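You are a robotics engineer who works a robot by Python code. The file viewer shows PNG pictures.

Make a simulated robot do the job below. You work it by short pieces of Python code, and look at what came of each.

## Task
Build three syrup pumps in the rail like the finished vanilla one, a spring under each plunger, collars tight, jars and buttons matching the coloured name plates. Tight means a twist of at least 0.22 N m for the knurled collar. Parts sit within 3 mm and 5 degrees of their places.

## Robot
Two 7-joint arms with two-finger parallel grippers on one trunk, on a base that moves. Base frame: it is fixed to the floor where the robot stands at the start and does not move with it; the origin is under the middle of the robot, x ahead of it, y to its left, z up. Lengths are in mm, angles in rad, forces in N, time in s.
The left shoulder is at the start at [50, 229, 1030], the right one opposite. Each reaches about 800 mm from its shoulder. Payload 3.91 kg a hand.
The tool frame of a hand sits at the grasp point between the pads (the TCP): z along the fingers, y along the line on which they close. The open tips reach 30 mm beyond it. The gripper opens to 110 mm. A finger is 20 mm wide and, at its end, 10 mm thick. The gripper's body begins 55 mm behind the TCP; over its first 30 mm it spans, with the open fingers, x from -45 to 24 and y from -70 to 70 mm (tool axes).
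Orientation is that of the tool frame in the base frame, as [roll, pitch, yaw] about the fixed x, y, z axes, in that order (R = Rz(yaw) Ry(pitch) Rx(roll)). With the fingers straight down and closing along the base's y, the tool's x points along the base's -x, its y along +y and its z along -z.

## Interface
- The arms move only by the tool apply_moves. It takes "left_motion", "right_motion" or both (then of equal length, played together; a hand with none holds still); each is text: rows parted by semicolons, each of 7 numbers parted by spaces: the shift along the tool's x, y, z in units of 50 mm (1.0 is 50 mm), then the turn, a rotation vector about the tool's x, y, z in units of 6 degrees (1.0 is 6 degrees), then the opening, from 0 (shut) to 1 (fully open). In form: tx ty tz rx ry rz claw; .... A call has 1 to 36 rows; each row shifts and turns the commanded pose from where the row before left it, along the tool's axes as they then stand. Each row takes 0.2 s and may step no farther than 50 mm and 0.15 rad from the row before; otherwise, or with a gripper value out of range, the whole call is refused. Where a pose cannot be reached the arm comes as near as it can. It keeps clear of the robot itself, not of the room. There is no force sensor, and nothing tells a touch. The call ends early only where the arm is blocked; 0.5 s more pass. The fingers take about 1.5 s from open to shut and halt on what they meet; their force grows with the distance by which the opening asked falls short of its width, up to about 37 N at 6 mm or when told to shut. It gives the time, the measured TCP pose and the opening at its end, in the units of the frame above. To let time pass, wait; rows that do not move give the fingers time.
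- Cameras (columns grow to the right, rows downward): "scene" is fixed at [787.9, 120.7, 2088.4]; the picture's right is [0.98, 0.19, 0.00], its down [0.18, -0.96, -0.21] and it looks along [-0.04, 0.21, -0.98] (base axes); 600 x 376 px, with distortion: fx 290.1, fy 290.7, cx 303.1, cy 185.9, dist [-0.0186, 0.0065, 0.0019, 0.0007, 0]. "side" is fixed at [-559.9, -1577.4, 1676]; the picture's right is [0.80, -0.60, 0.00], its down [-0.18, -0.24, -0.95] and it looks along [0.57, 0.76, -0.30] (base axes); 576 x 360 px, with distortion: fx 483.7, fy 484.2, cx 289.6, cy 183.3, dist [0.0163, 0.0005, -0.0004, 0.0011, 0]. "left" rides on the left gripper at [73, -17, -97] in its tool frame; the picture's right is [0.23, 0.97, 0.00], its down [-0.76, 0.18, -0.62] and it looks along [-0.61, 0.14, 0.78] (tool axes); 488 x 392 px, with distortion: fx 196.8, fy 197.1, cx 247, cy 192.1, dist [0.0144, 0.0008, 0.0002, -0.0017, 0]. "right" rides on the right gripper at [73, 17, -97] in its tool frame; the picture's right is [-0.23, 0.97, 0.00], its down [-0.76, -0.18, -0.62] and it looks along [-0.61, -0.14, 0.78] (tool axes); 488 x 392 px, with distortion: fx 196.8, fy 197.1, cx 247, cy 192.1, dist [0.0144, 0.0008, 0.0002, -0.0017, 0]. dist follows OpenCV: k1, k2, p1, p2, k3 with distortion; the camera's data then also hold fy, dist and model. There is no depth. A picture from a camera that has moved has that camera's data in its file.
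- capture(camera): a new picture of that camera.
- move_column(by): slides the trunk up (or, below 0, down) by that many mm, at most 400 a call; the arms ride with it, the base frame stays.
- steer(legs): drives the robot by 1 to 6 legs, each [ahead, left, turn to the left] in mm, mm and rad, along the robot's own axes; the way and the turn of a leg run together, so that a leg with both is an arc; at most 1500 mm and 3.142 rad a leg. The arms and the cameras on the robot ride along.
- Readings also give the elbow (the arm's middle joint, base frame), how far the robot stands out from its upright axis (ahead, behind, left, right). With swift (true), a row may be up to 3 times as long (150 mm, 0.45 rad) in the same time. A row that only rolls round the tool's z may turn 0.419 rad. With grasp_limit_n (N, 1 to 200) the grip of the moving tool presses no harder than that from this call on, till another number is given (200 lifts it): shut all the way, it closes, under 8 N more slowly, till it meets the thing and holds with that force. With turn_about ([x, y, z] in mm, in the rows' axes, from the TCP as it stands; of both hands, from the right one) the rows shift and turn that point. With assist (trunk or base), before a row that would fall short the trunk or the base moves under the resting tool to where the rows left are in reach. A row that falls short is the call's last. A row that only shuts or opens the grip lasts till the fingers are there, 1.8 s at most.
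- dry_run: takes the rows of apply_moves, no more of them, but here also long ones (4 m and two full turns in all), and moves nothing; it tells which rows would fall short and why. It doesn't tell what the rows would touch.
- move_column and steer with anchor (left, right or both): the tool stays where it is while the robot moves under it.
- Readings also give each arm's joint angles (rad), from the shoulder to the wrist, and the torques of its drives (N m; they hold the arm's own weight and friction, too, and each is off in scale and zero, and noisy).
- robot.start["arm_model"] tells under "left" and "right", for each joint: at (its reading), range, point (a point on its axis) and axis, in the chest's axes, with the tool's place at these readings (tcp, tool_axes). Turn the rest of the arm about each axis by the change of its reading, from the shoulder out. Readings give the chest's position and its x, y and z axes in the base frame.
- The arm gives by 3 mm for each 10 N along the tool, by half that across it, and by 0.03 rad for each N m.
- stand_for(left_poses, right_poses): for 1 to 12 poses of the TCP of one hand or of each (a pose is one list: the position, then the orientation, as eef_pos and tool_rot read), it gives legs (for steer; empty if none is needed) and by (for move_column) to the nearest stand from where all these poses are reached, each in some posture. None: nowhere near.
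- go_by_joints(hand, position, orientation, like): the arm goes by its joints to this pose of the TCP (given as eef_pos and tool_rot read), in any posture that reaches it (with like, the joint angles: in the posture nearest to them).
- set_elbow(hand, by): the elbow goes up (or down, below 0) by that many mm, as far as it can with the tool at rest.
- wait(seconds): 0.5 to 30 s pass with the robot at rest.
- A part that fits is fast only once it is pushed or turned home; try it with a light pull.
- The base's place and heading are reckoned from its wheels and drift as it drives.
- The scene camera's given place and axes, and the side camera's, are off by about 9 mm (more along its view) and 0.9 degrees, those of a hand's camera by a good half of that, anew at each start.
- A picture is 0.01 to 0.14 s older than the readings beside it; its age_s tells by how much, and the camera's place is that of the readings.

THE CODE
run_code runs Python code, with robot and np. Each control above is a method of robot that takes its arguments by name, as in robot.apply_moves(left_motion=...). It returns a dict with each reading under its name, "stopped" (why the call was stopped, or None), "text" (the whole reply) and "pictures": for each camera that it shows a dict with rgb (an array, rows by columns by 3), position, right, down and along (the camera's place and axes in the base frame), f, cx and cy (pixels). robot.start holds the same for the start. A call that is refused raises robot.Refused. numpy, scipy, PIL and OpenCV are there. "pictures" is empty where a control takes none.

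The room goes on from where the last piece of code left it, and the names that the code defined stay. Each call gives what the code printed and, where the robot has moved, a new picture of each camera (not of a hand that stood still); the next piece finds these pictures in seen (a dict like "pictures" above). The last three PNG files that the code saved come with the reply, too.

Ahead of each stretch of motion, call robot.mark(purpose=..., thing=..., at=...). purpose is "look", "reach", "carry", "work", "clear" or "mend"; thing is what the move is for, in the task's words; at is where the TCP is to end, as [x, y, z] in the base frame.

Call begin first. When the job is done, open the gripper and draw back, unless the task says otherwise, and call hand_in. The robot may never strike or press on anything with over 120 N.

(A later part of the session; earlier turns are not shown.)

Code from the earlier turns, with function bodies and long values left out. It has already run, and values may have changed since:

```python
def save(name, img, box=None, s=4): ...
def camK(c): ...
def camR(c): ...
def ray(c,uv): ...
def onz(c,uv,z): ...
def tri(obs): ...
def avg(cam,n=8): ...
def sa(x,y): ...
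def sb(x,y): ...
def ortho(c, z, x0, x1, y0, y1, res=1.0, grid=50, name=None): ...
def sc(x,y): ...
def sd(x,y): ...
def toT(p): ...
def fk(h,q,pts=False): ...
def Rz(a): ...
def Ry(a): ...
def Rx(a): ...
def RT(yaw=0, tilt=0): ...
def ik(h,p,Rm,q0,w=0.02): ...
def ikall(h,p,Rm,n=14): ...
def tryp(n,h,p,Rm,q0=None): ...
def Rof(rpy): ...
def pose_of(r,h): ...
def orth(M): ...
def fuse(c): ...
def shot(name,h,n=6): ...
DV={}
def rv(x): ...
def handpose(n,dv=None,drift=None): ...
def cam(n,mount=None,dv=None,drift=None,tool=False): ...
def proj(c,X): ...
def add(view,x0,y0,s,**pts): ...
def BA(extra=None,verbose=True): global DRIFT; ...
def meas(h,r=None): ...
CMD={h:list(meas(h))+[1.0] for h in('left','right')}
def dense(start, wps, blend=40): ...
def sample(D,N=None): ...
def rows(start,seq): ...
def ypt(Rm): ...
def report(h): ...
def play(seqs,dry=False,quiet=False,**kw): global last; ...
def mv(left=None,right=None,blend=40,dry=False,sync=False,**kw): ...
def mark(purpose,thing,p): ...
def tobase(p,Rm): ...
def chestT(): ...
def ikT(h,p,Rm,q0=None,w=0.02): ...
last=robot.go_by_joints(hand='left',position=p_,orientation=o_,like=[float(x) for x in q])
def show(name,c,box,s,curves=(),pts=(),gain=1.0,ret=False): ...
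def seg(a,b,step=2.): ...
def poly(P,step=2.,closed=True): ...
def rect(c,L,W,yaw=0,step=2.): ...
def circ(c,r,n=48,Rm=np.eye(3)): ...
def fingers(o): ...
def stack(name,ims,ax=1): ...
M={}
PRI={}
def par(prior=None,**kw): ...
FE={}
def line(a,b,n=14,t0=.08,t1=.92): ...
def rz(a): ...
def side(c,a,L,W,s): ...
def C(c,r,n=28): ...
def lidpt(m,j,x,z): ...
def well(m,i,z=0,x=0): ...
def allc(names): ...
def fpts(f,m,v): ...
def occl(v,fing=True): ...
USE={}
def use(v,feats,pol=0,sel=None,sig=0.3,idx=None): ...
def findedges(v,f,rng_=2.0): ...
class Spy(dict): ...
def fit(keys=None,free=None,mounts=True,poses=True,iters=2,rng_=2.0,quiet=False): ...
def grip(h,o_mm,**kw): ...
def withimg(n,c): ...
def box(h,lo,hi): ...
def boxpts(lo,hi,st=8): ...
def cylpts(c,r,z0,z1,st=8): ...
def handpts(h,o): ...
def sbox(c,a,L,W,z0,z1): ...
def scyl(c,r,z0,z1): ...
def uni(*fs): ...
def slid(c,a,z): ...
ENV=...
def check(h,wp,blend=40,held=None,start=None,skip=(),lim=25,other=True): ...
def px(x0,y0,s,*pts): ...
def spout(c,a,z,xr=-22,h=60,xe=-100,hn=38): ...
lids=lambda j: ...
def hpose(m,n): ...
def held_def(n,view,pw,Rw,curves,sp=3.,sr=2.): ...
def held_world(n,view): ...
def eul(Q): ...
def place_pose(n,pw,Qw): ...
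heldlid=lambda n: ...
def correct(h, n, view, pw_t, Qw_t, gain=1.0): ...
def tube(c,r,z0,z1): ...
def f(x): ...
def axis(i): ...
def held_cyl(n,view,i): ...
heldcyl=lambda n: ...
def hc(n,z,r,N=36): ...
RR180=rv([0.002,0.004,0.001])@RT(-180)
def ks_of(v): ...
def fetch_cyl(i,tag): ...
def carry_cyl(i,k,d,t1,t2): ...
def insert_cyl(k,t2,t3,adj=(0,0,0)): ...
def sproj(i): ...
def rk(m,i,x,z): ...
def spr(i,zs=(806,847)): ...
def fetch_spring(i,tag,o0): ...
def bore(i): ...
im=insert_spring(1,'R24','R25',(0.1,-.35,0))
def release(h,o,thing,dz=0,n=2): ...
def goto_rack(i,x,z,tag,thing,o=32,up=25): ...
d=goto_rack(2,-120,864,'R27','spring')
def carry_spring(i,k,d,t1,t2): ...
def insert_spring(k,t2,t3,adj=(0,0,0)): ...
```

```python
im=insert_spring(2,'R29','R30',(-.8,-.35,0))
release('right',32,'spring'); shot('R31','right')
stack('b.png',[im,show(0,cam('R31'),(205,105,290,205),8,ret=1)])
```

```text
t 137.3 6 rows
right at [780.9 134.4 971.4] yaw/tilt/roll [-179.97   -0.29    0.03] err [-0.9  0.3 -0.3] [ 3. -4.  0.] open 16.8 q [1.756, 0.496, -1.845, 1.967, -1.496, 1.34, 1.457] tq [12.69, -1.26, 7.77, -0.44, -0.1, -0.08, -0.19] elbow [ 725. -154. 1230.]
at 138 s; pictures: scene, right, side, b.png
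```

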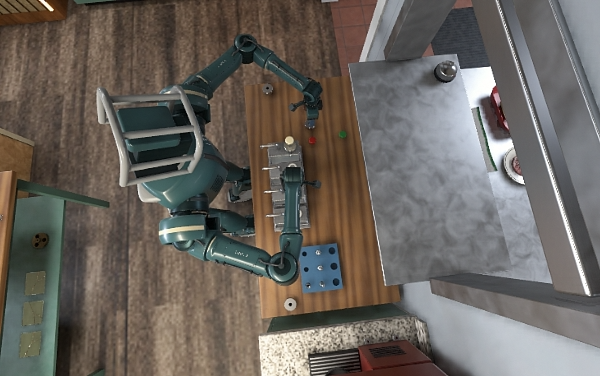

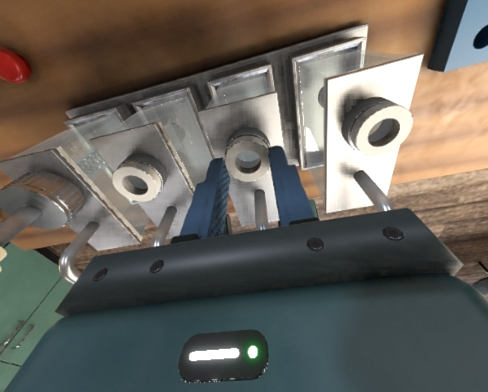

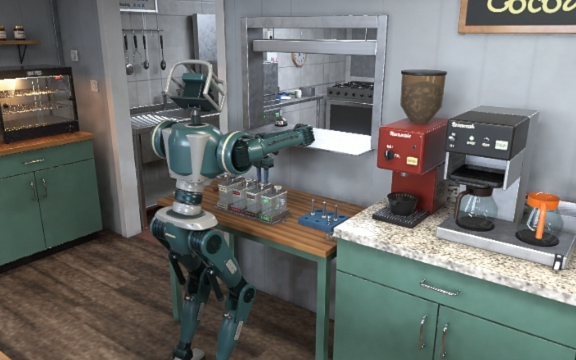

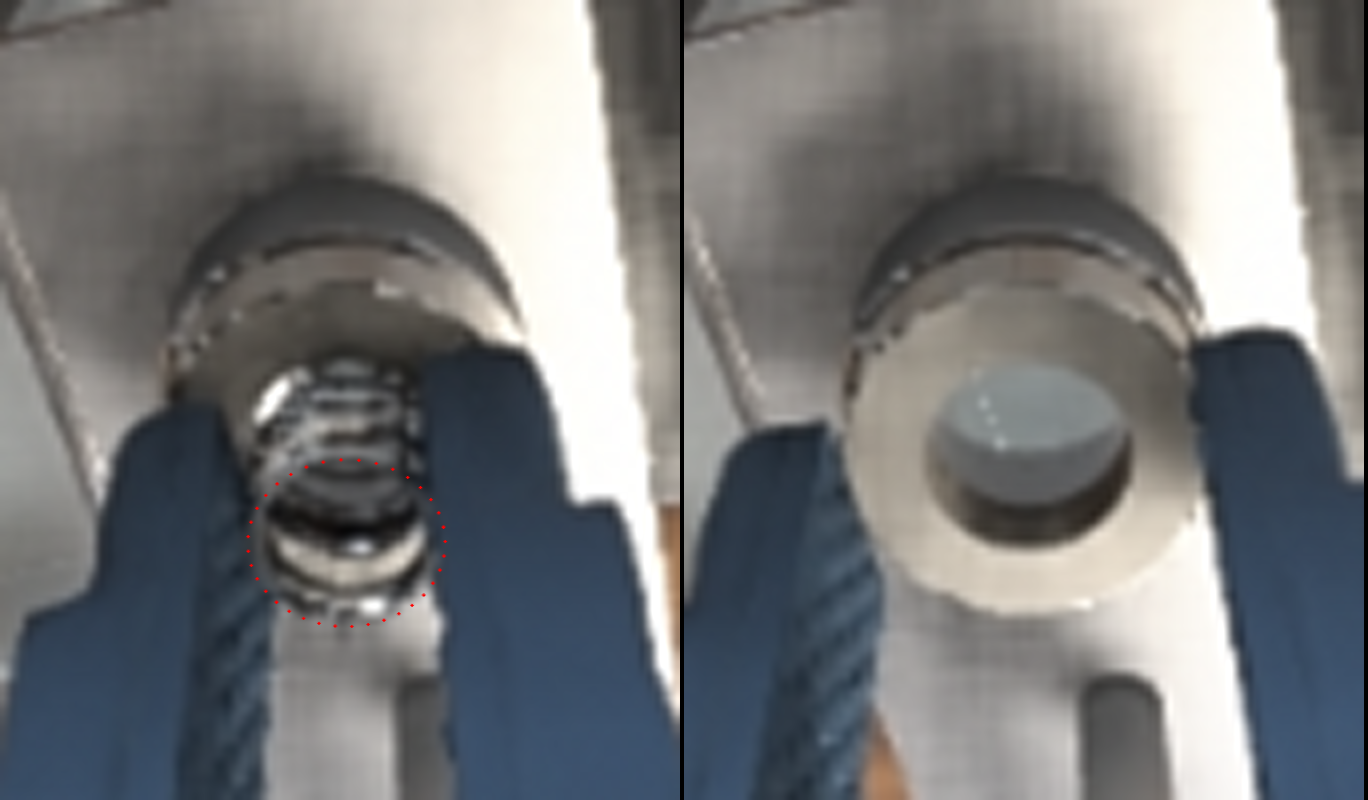

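```python
d=goto_rack(3,-120,864,'R32','spring')
show('b.png',cam('R32'),(60,0,430,240),3,allc(['rkF','rkR'])+spr(3))
if np.abs(d).max()<3: carry_spring(3,3,d,'R33','R34')
```

```text
('fing', 'c2') 3.4 [782. 134. 972.]
   ('fing', 'sp3') 7.1 [ 796. -253.  864.]
t 141.5 15 rows
right at [ 796.7 -252.1  862.8] yaw/tilt/roll [-179.86    0.17   -0.21] err [ 1.   0.7 -0.3] [ 2. -1.  1.] open 32.0 q [1.557, 1.368, -1.974, 1.681, -1.62, 1.155, 0.337] tq [8.32, -0.86, 7.48, 0.02, -0.04, -0.08, -0.12] elbow [ 530. -325. 1175.]

R32:rh1 5 -0.07/0.08 | R32:rh2 5 -0.07/0.14 | R32:rkF 6 0.40/0.06 | R32:rkR 9 -0.52/0.21
offset [-0.77  0.16  0.16] [-179.87    0.15   -0.22]
t 142.7 2 rows
right at [ 796.2 -251.2  863.7] yaw/tilt/roll [-179.86    0.06   -0.21] err [1.2 1.5 0.5] [ 2. -3.  1.] open 17.1 q [1.557, 1.372, -1.974, 1.686, -1.621, 1.155, 0.339] tq [8.68, -1.2, 7.53, -0.07, -0.01, -0.07, -0.21] elbow [ 530. -328. 1173.]


in hand [ 0.41  0.36 17.29]
t 146.7 17 rows
right at [ 780.8  230.  1026.3] yaw/tilt/roll [-179.86    0.17   -0.21] err [-0.4  0.2 -0.6] [0. 1. 0.] open 16.9 q [1.848, 0.204, -1.754, 1.747, -1.321, 1.401, 1.511] tq [13.98, -0.22, 7.85, -1.35, 0.02, -0.07, -0.17] elbow [ 746.  -65. 1263.]
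c3_u=781.43(0.2) c3_v=229.77(0.3)
R34:k1B 7 0.16/0.02 | R34:c1hole 13 0.65/0.59 | R34:k2B 10 0.26/0.08 | R34:c2hole 20 0.05/0.13 | R34:k3B 10 -0.26/0.18 | R34:c3hole 10 -0.03/0.07 | R34:red 15 0.05/0.15
[-0.45 -0.05  0.31 -0.36  0.3  -0.  ]
bottom [780.27 229.21 952.92] bore [781.43 229.77 940.57]
at 147 s; pictures: scene, right, side, b.png, a.png
```

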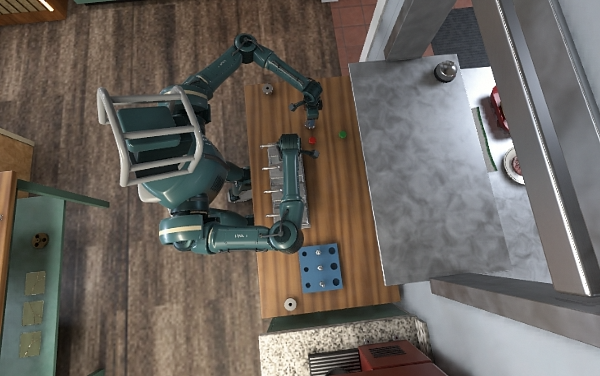

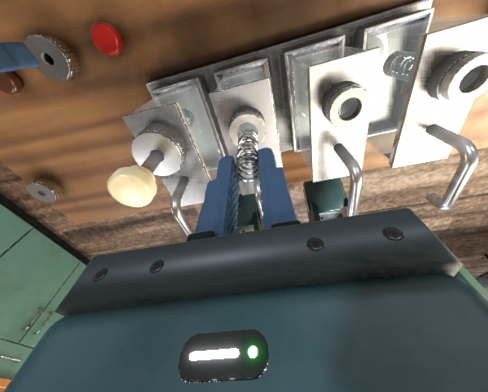

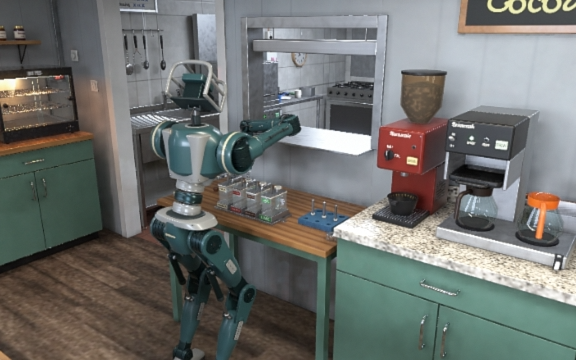

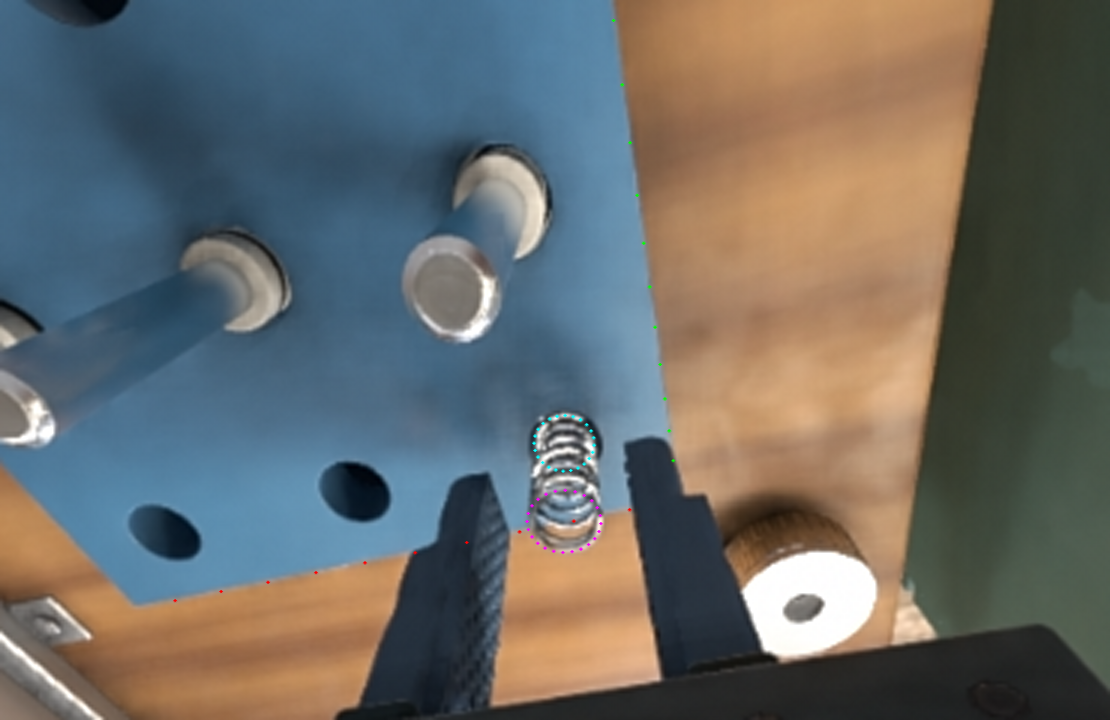

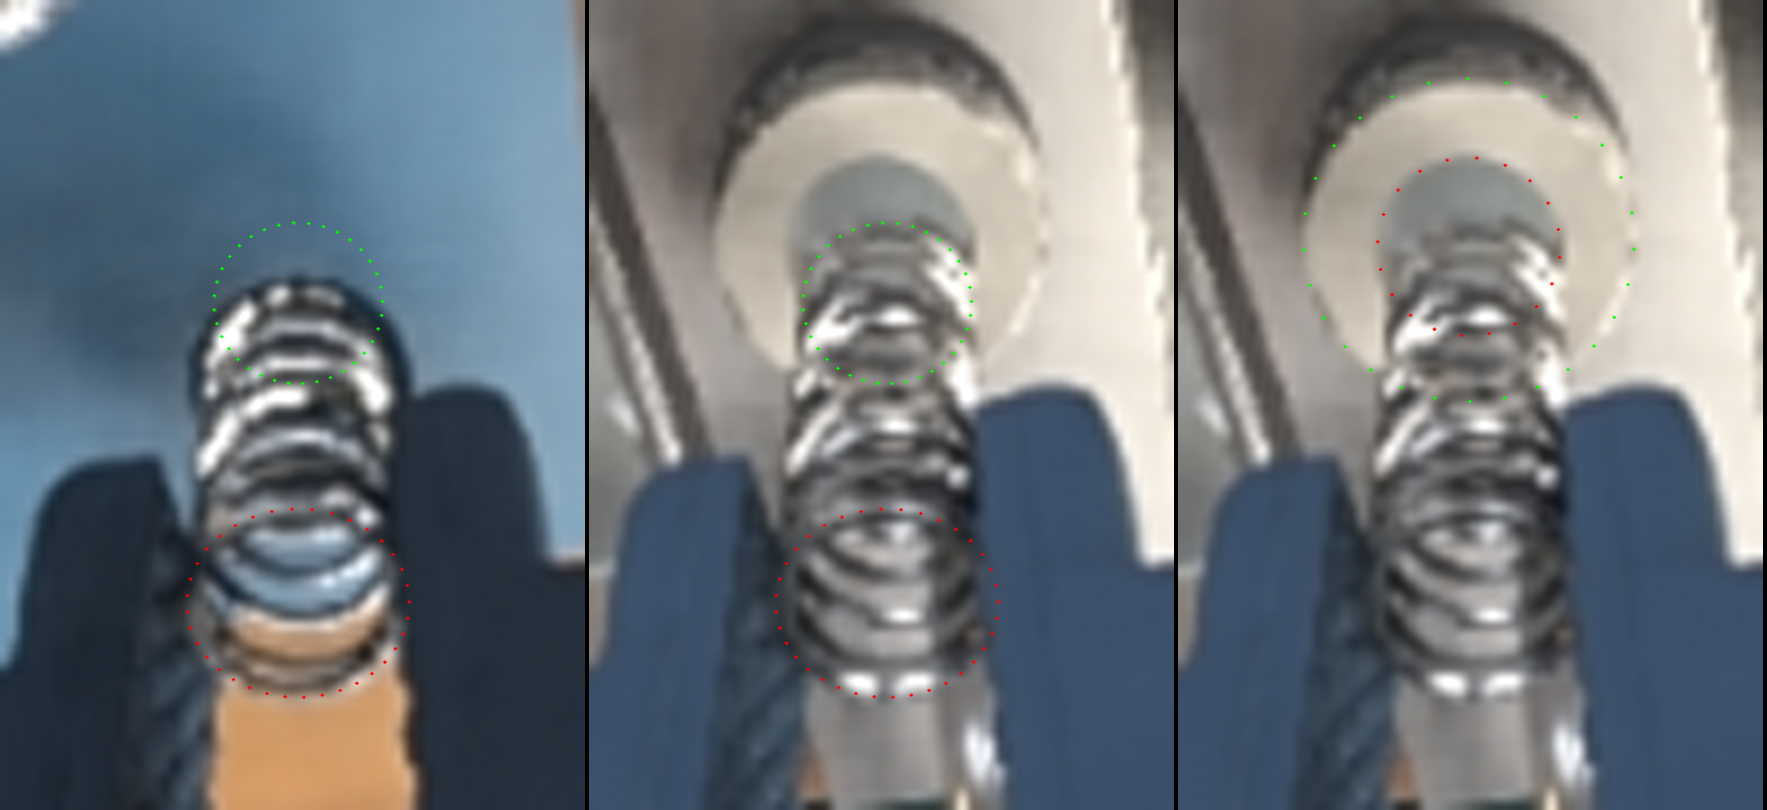

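```python
im=insert_spring(3,'R34','R35',(-.2,0,0))
release('right',30,'spring'); shot('R36','right')
stack('b.png',[im,show(0,cam('R36'),(205,105,290,205),8,ret=1)])
```

```text
t 148.4 6 rows
right at [781.5 230.7 971.4] yaw/tilt/roll [-179.86    0.06   -0.21] err [-0.6  0.4 -0.6] [-0. -0.  1.] open 16.9 q [1.759, 0.187, -1.829, 1.747, -1.422, 1.318, 1.531] tq [12.55, -0.71, 8.23, -1.22, 0.09, -0.02, -0.32] elbow [ 753.  -60. 1231.]
at 149 s; pictures: scene, right, side, b.png
```

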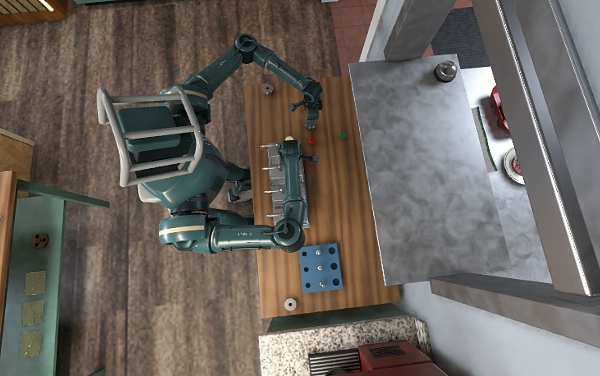

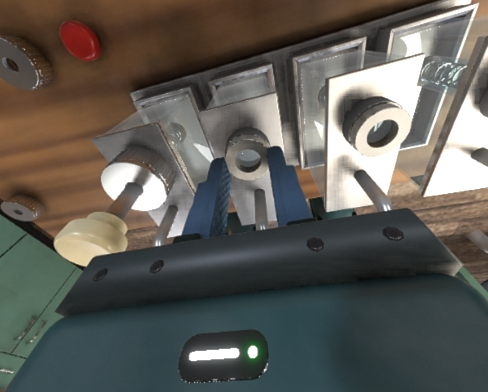

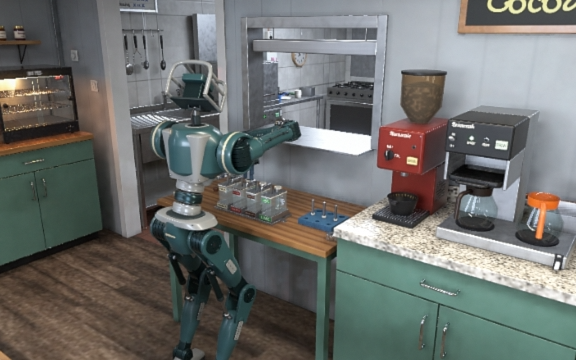

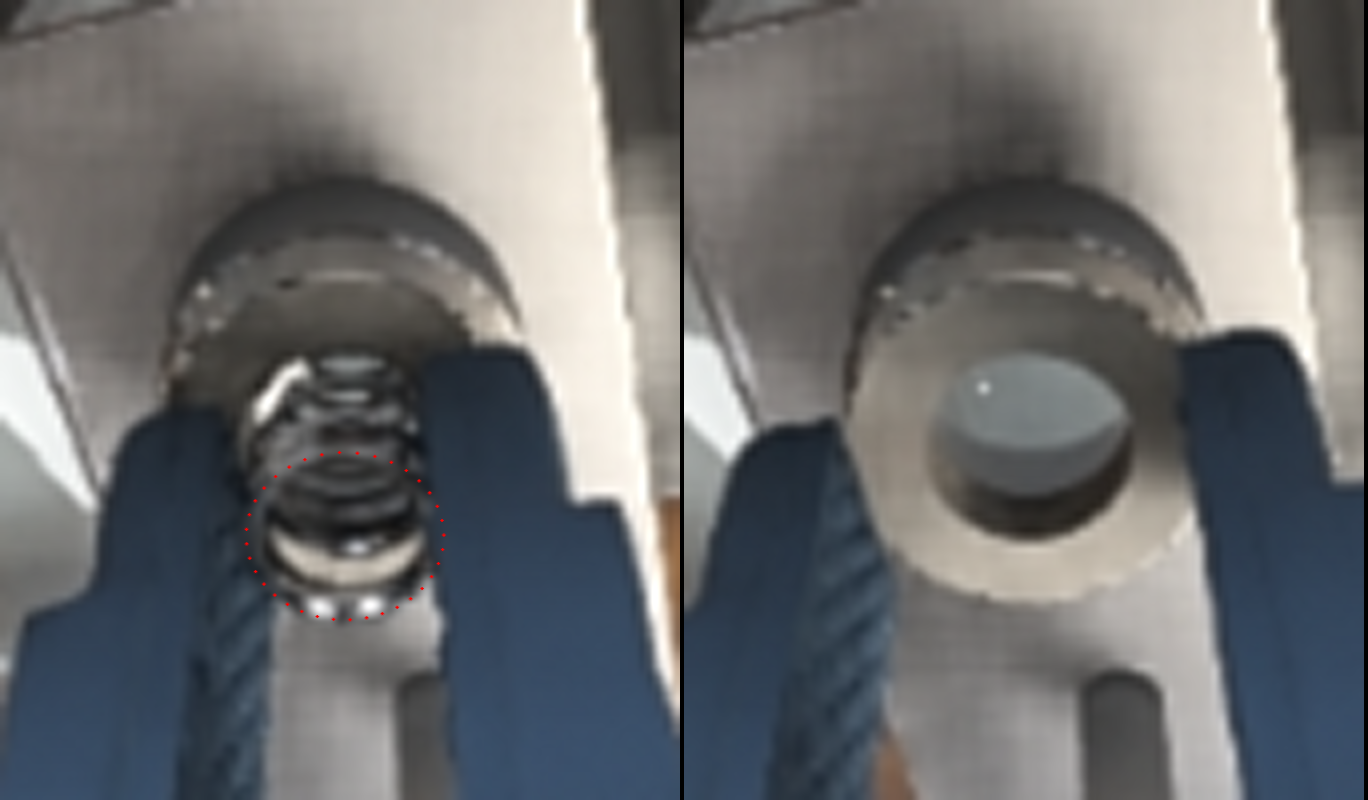

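```python
for i in(1,2,3): ENV['pl%d'%i]=scyl(rk(M,i,-60,0),6,800,887)
d=goto_rack(1,-60,894,'R37','plunger',o=28)
def plg(i): return [circ(rk(M,i,-60,M['PZ']-1.5),6,20),circ(rk(M,i,-60,815),9.3,24),circ(rk(M,i,-60,808),10.5,24)]
show('a.png',cam('R37'),(180,30,420,220),6,plg(1)+plg(2))
```

```text
('fing', 'c3') 3.6 [782. 230. 973.]
   ('fing', 'pl1') 7.9 [ 855. -123.  894.]
t 152.2 14 rows
right at [ 855.6 -123.1  894.2] yaw/tilt/roll [-179.86    0.23   -0.02] err [ 0.9 -0.5  1.1] [-2. -0.  2.] open 28.3 q [1.651, 1.047, -1.981, 1.71, -1.576, 1.23, 0.67] tq [12.64, -1.86, 7.29, 0.23, -0.19, -0.18, -0.15] elbow [ 622. -283. 1184.]

R37:rh1 28 -0.18/0.14 | R37:rh2 28 -0.30/0.19 | R37:rh3 15 -0.17/0.14 | R37:rkF 7 0.43/0.08 | R37:rkL 10 -0.03/0.07
offset [ 0.39  0.62 -0.09] [-179.79    0.28    0.  ]
at 152 s; pictures: scene, right, side, a.png
```

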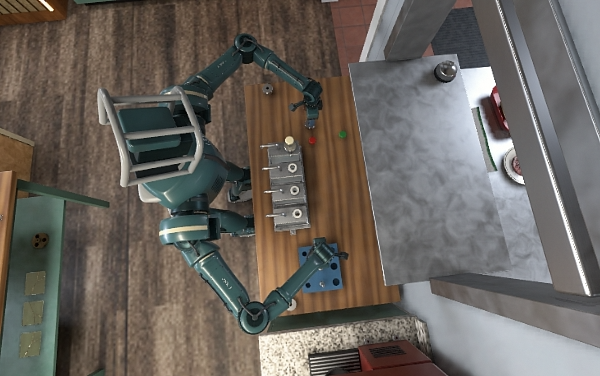

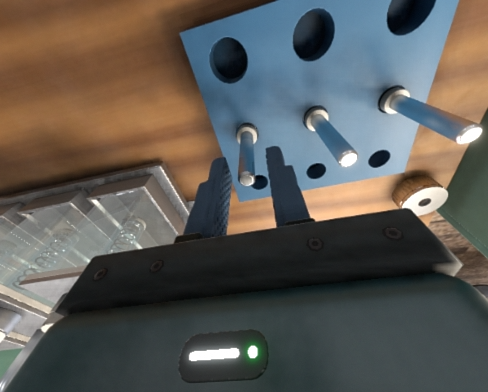

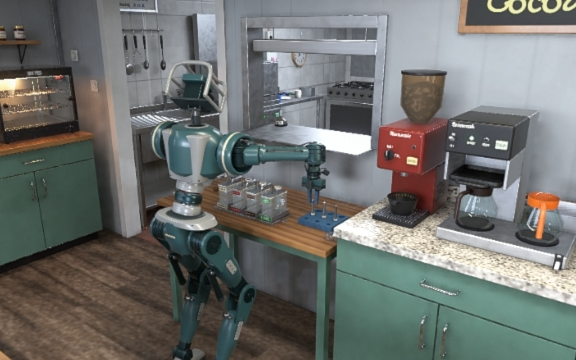

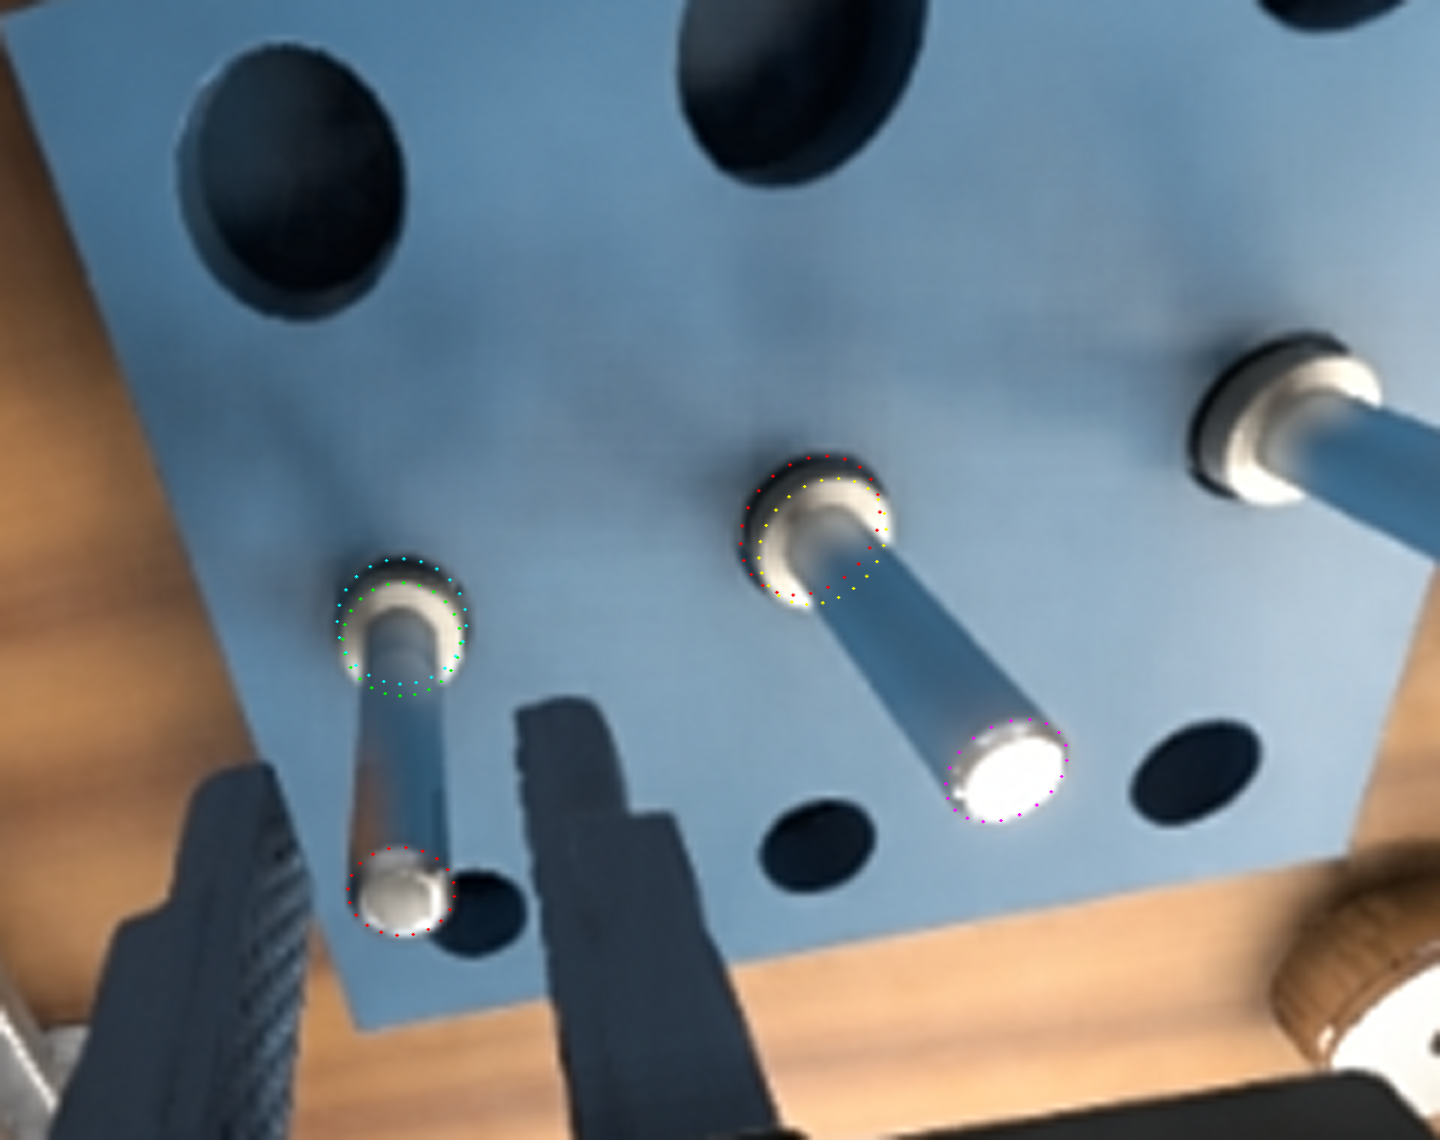

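```python
par(2,PsZ=815,PsR=9.3,SH=10)
for i in(1,2,3):
    FE['ps%d'%i]=lambda m,i=i:C(rk(m,i,-60,m['PsZ']),m['PsR'])
    FE['sh%d'%i]=lambda m,i=i:C(rk(m,i,-120,m['KZ']),m['SH'])
near=[18,19,20,21,22,23,24,25,26,27,0,1,2,3,4,5,6,7,8]
use('R37','ps1 ps2 ps3',1,'near'); use('R22','ps1',1,'near'); use('R27','ps1 ps2',1,'near'); use('R32','ps2 ps3',1,'near'); use('R3','ps1 ps2',1,'near',.5); use('L25','ps1',1,'near',.5)
use('R37','sh2 sh3',-1); use('R27','sh1',-1); use('R32','sh1 sh2',-1)
rv_=('R9','R10','R14','R18','R22','R27','R32','R37')
fit([k for k in USE if k[0] in rv_ and k[1][:2] in('rh','rk','ps','sh')]+[('R3','ps1'),('R3','ps2'),('L25','ps1')],mounts=False,quiet=True)
PLC={'ps':lambda m:C((0,0,m['PsZ']-m['PZ']),m['PsR']),'top':lambda m:C((0,0,-1.5),6,16)}
def carry_plunger(i,k,t0,t1,t2):
    hp,hR=handpose(t0); d=rk(M,i,-60,894)-hp
    pr=CMD['right'][0]+d*.9; R_=CMD['right'][1]
    play({'right':[(pr,R_,23/110),(pr,R_,0)]},grasp_limit_n=25); shot(t1,'right')
    use(t1,'rh1 rh2 rh3',-1); use(t1,' '.join('sh%d'%j for j in(1,2,3) if j!=i),-1); fit(ks_of(t1),free=[],mounts=False,quiet=True)
    fr=held_def('hP',t1,rk(M,i,-60,M['PZ']),np.eye(3),PLC,sp=.5); print('in hand',hpose(M,'hP')[0]); PRI['hPz']=(M['hPz'],.2)
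    use(t1,'hPps',1,'near'); fit([(t1,'hPps')],free=fr[:3],mounts=False,poses=False); USE.pop((t1,'hPps'))
    if not 8<last['right_opening']<14: print('grip?'); return
    pt,Rt=place_pose('hP',bore(k)+[0,0,96+10],np.eye(3)); pt-=[-.5,.3,-.3]; g=CMD['right'][0]
    wr=[(g+[0,0,50],None,None,28),(np.array([g[0]-5,min(g[1]+70,-60),1030]),None),(pt+[30,-55,26],None),(pt+[0,0,14],Rt),(pt,None,None,20)]
    t_,Q=hpose(M,'hP'); ENV.pop('pl%d'%i); check('right',wr,35,t_+np.vstack([cylpts((0,0),9.5,-96,-70),cylpts((0,0),6,-70,0)])@Q.T,lim=12,skip=('rack','table'))
    mark('carry','plunger',pt); mv(right=wr,blend=35); shot(t2,'right')
    for j in(1,2,3):
        use(t2,'k%dB'%j,0,sig=.6)
    use(t2,'c%dhole'%k,-1,sig=.15,idx=[17,18,19,0,1,2,15,16]); use(t2,'red',0,'far',.5); use(t2,'vbtn',1,'far',.5)
    fit(ks_of(t2),free=[],mounts=False); print(DV[t2])
    pw,Qw=held_world('hP',t2); print('bottom',pw+Qw@[0,0,-96],'bore',bore(k))
    box_=(220,100,275,195); cs=[FE['hPps'](M,0),FE['hPtop'](M,0),hc('hP',-96,M['PsR'])]
    stack('a.png',[show(0,cam(t1,tool=True),box_,10,cs,ret=1),show(0,cam(t2,tool=True),box_,10,cs,ret=1),show(0,cam(t2),box_,10,allc(['c%dhole'%k,'c%dtop'%k]),ret=1)])
carry_plunger(1,3,'R37','R38','R39')
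```

```text
KP=65.03(0.1) KZ=808.12(0.2) K_a=0.41(0.0) K_u=915.29(0.2) K_v=-187.37(0.2) Kb=24.83(0.2) Kf=144.61(0.2) Kw=94.89(0.1) PsR=9.61(0.1) PsZ=815.81(0.3) RH=14.87(0.0) SH=10.34(0.1)

t 154.1 2 rows
right at [ 854.8 -121.4  894.4] yaw/tilt/roll [-179.86    0.23   -0.02] err [-0.3  0.6  1.4] [-2. -0.  2.] open 10.9 q [1.658, 1.038, -2.0, 1.705, -1.571, 1.216, 0.672] tq [11.74, -1.83, 7.48, -0.29, -0.06, -0.03, -0.25] elbow [ 622. -282. 1188.]


in hand [-0.17  0.13  8.22]
hPx=-0.36(0.2) hPy=0.13(0.2) hPz=8.21(0.2)
R38:hPps 13 0.00/0.03
   ('held', 'c3') 11.9 [ 782.  230. 1055.]
t 157.3 14 rows
right at [ 781.7  230.  1056.1] yaw/tilt/roll [179.97   0.17  -0.03] err [-0.7  0.4  1. ] [ 0. -1. -3.] open 10.9 q [1.92, 0.202, -1.74, 1.724, -1.243, 1.429, 1.484] tq [13.37, -0.28, 7.69, -1.62, -0.07, -0.13, -0.17] elbow [ 740.  -66. 1281.]

R39:k1B 10 0.19/0.05 | R39:k2B 10 0.18/0.06 | R39:k3B 10 -0.47/0.12 | R39:c3hole 6 0.04/0.12 | R39:red 15 0.01/0.12 | R39:vbtn 16 0.71/0.18
[-0.76 -0.09  0.41  0.12  0.69  0.85]
bottom [780.69 229.29 952.1 ] bore [781.43 229.77 940.57]
at 157 s; pictures: scene, right, side, a.png
```

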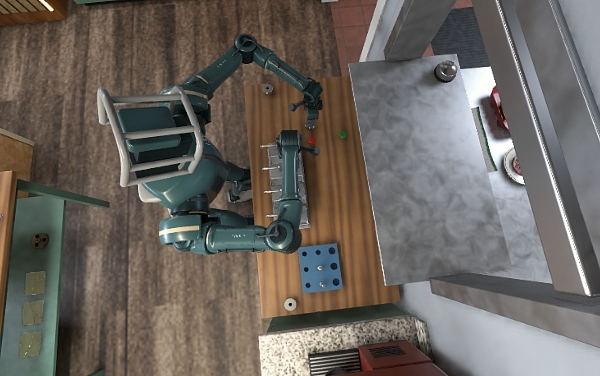

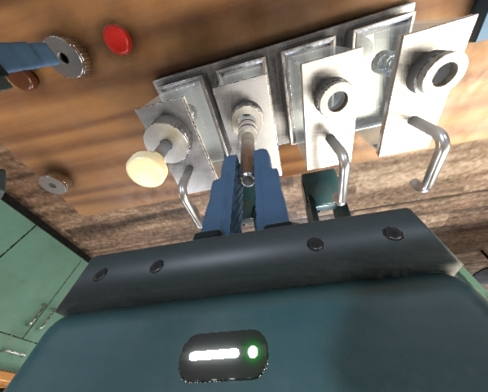

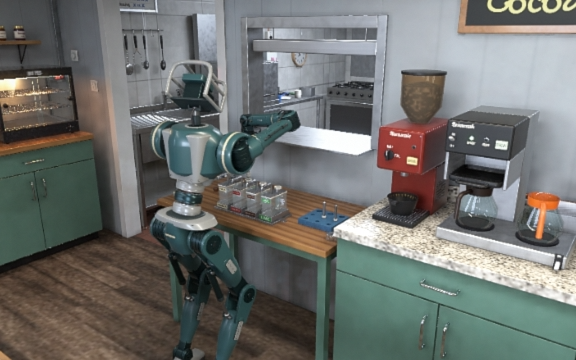

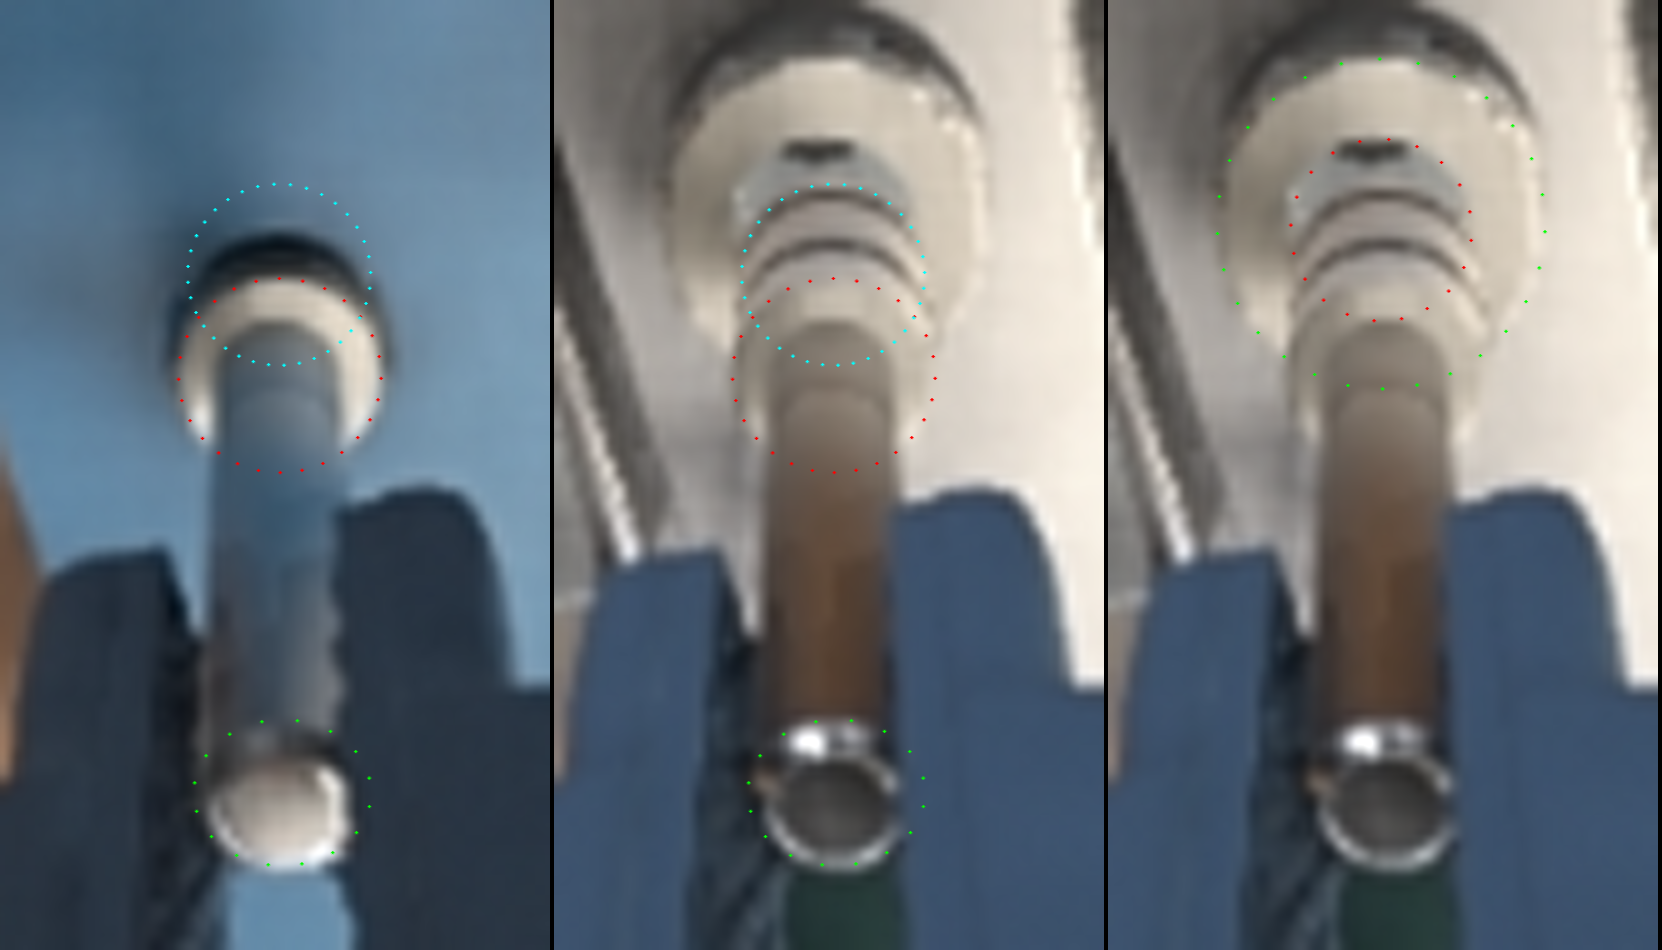

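```python
pt,Rt=correct('right','hP','R39',bore(3)*[1,1,0]+[0,.4,1000],np.eye(3),1.); print(pt,ypt(Rt))
mark('carry','plunger',pt)
mv(right=[(pt+[0,0,45],Rt,None,4),(pt+[0,0,24],None,None,8)],blend=2); shot('R40','right')
box_=(220,100,275,195); cs=[FE['hPps'](M,0),FE['hPtop'](M,0)]
stack('a.png',[show(0,cam('R40',tool=True),box_,10,cs,ret=1),show(0,cam('R40'),box_,10,allc(['c3hole','c3top']),ret=1)])
```

```text
[ 783.12  230.54 1006.98] [-179.76    0.24    0.01]
t 158.8 5 rows
right at [ 782.   229.9 1031.4] yaw/tilt/roll [-179.86    0.23   -0.03] err [-1.1 -0.6  0.4] [ 1. -0. -2.] open 10.9 q [1.878, 0.195, -1.773, 1.731, -1.286, 1.389, 1.494] tq [12.91, -0.51, 7.41, -1.87, -0.26, -0.17, -0.08] elbow [ 742.  -64. 1271.]
at 159 s; pictures: scene, right, side, a.png
```

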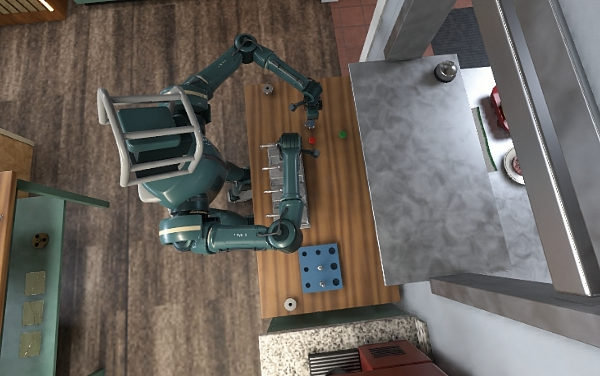

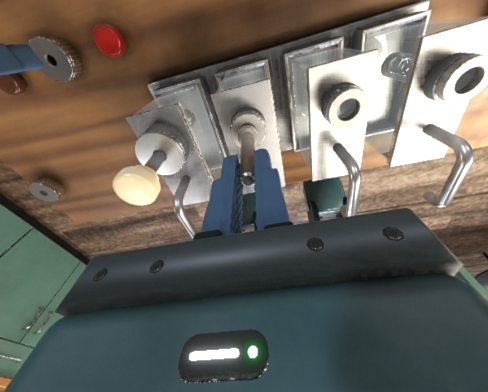

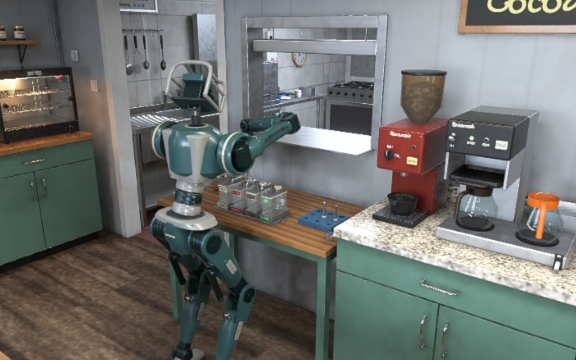

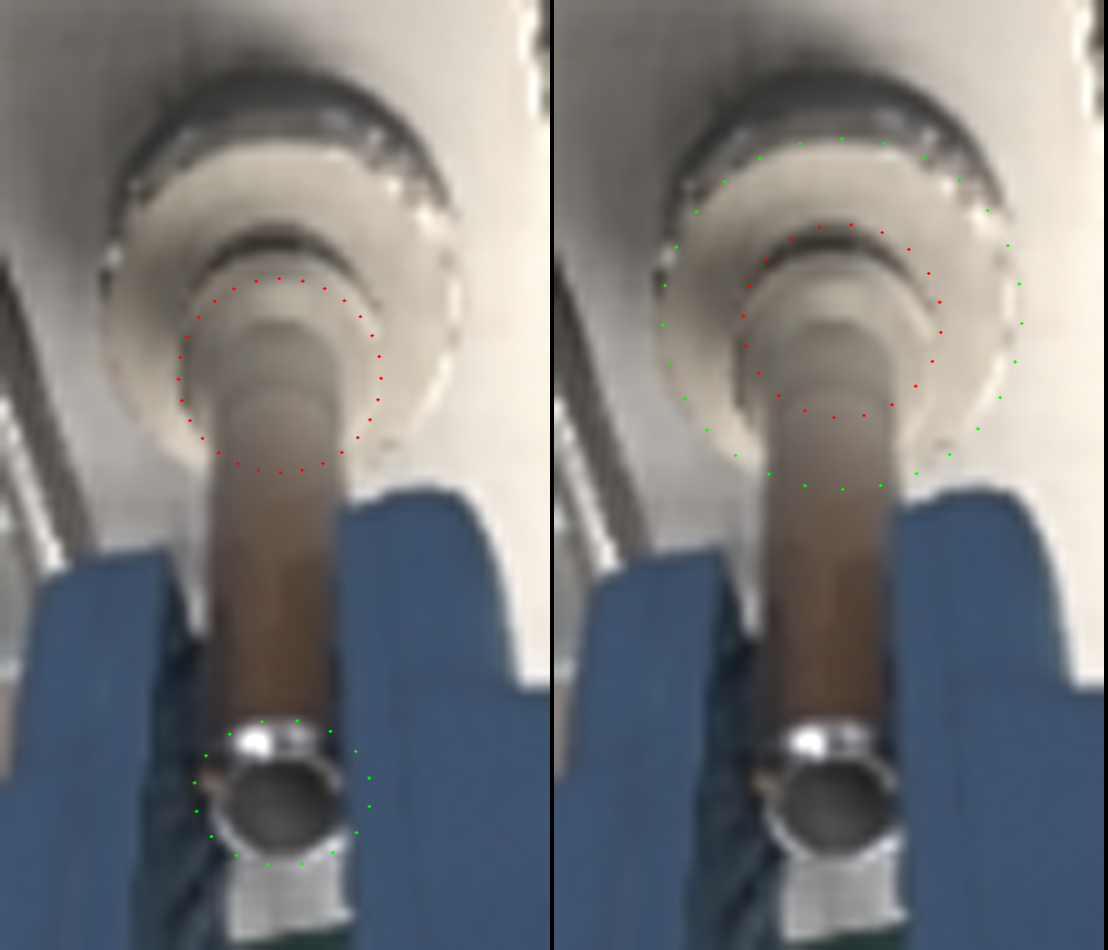

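```python
mv(right=[(pt+[0,0,5],None,None,18),(pt+[0,0,-6],None,None,8)],blend=2); shot('R41','right')
print(held_world('hP','R41')[0])
stack('a.png',[show(0,cam('R41',tool=True),box_,10,cs,ret=1),show(0,cam('R41'),(340,20,488,140),6,ret=1)])
```

```text
t 159.8 4 rows
right at [ 783.   230.4 1001.3] yaw/tilt/roll [-179.86    0.11   -0.03] err [-0.1 -0.1  0.3] [ 1. -2. -2.] open 10.9 q [1.833, 0.187, -1.815, 1.74, -1.342, 1.342, 1.51] tq [12.98, -0.58, 8.1, -1.16, -0.06, -0.11, -0.11] elbow [ 746.  -60. 1253.]
[781.89 230.16 993.14]
at 160 s; pictures: scene, right, side, a.png
```

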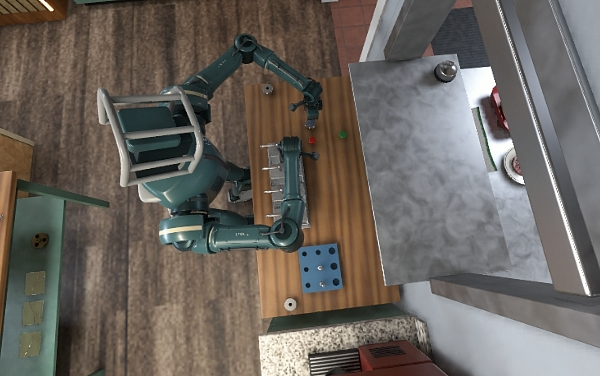

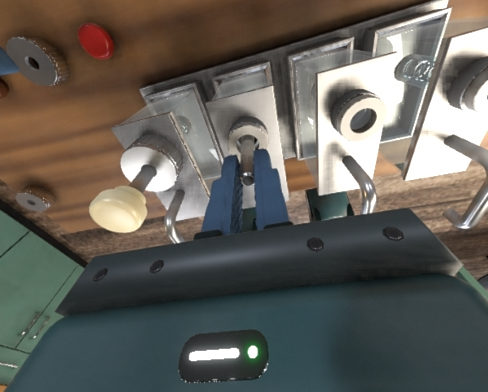

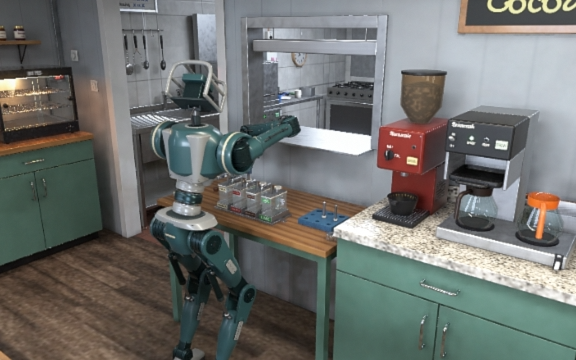

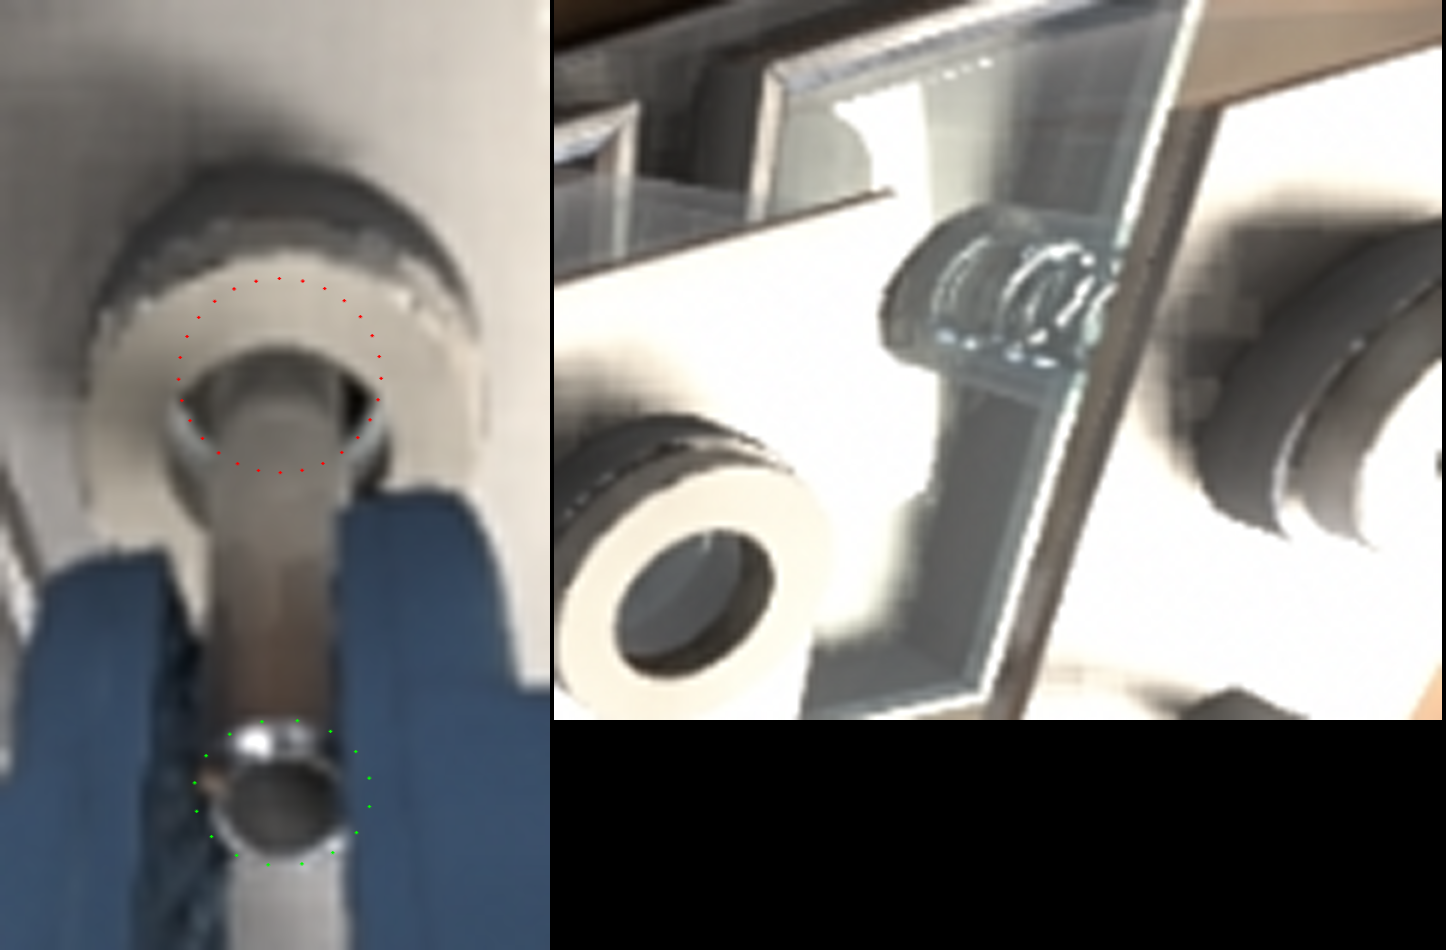

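```python
release('right',28,'plunger'); shot('R42','right')
def rod(k,z,r=6): return circ((M['c%d_u'%k],M['c%d_v'%k],z),r,20)
stack('a.png',[show(0,cam('R42',tool=True),box_,10,cs,ret=1),show(0,cam('R42'),box_,10,[rod(3,992,4.5),rod(3,987,4.5),rod(3,982,4.5),FE['c3hole'](M)],ret=1)])
```

```text
at 161 s; pictures: scene, right, side, a.png
```

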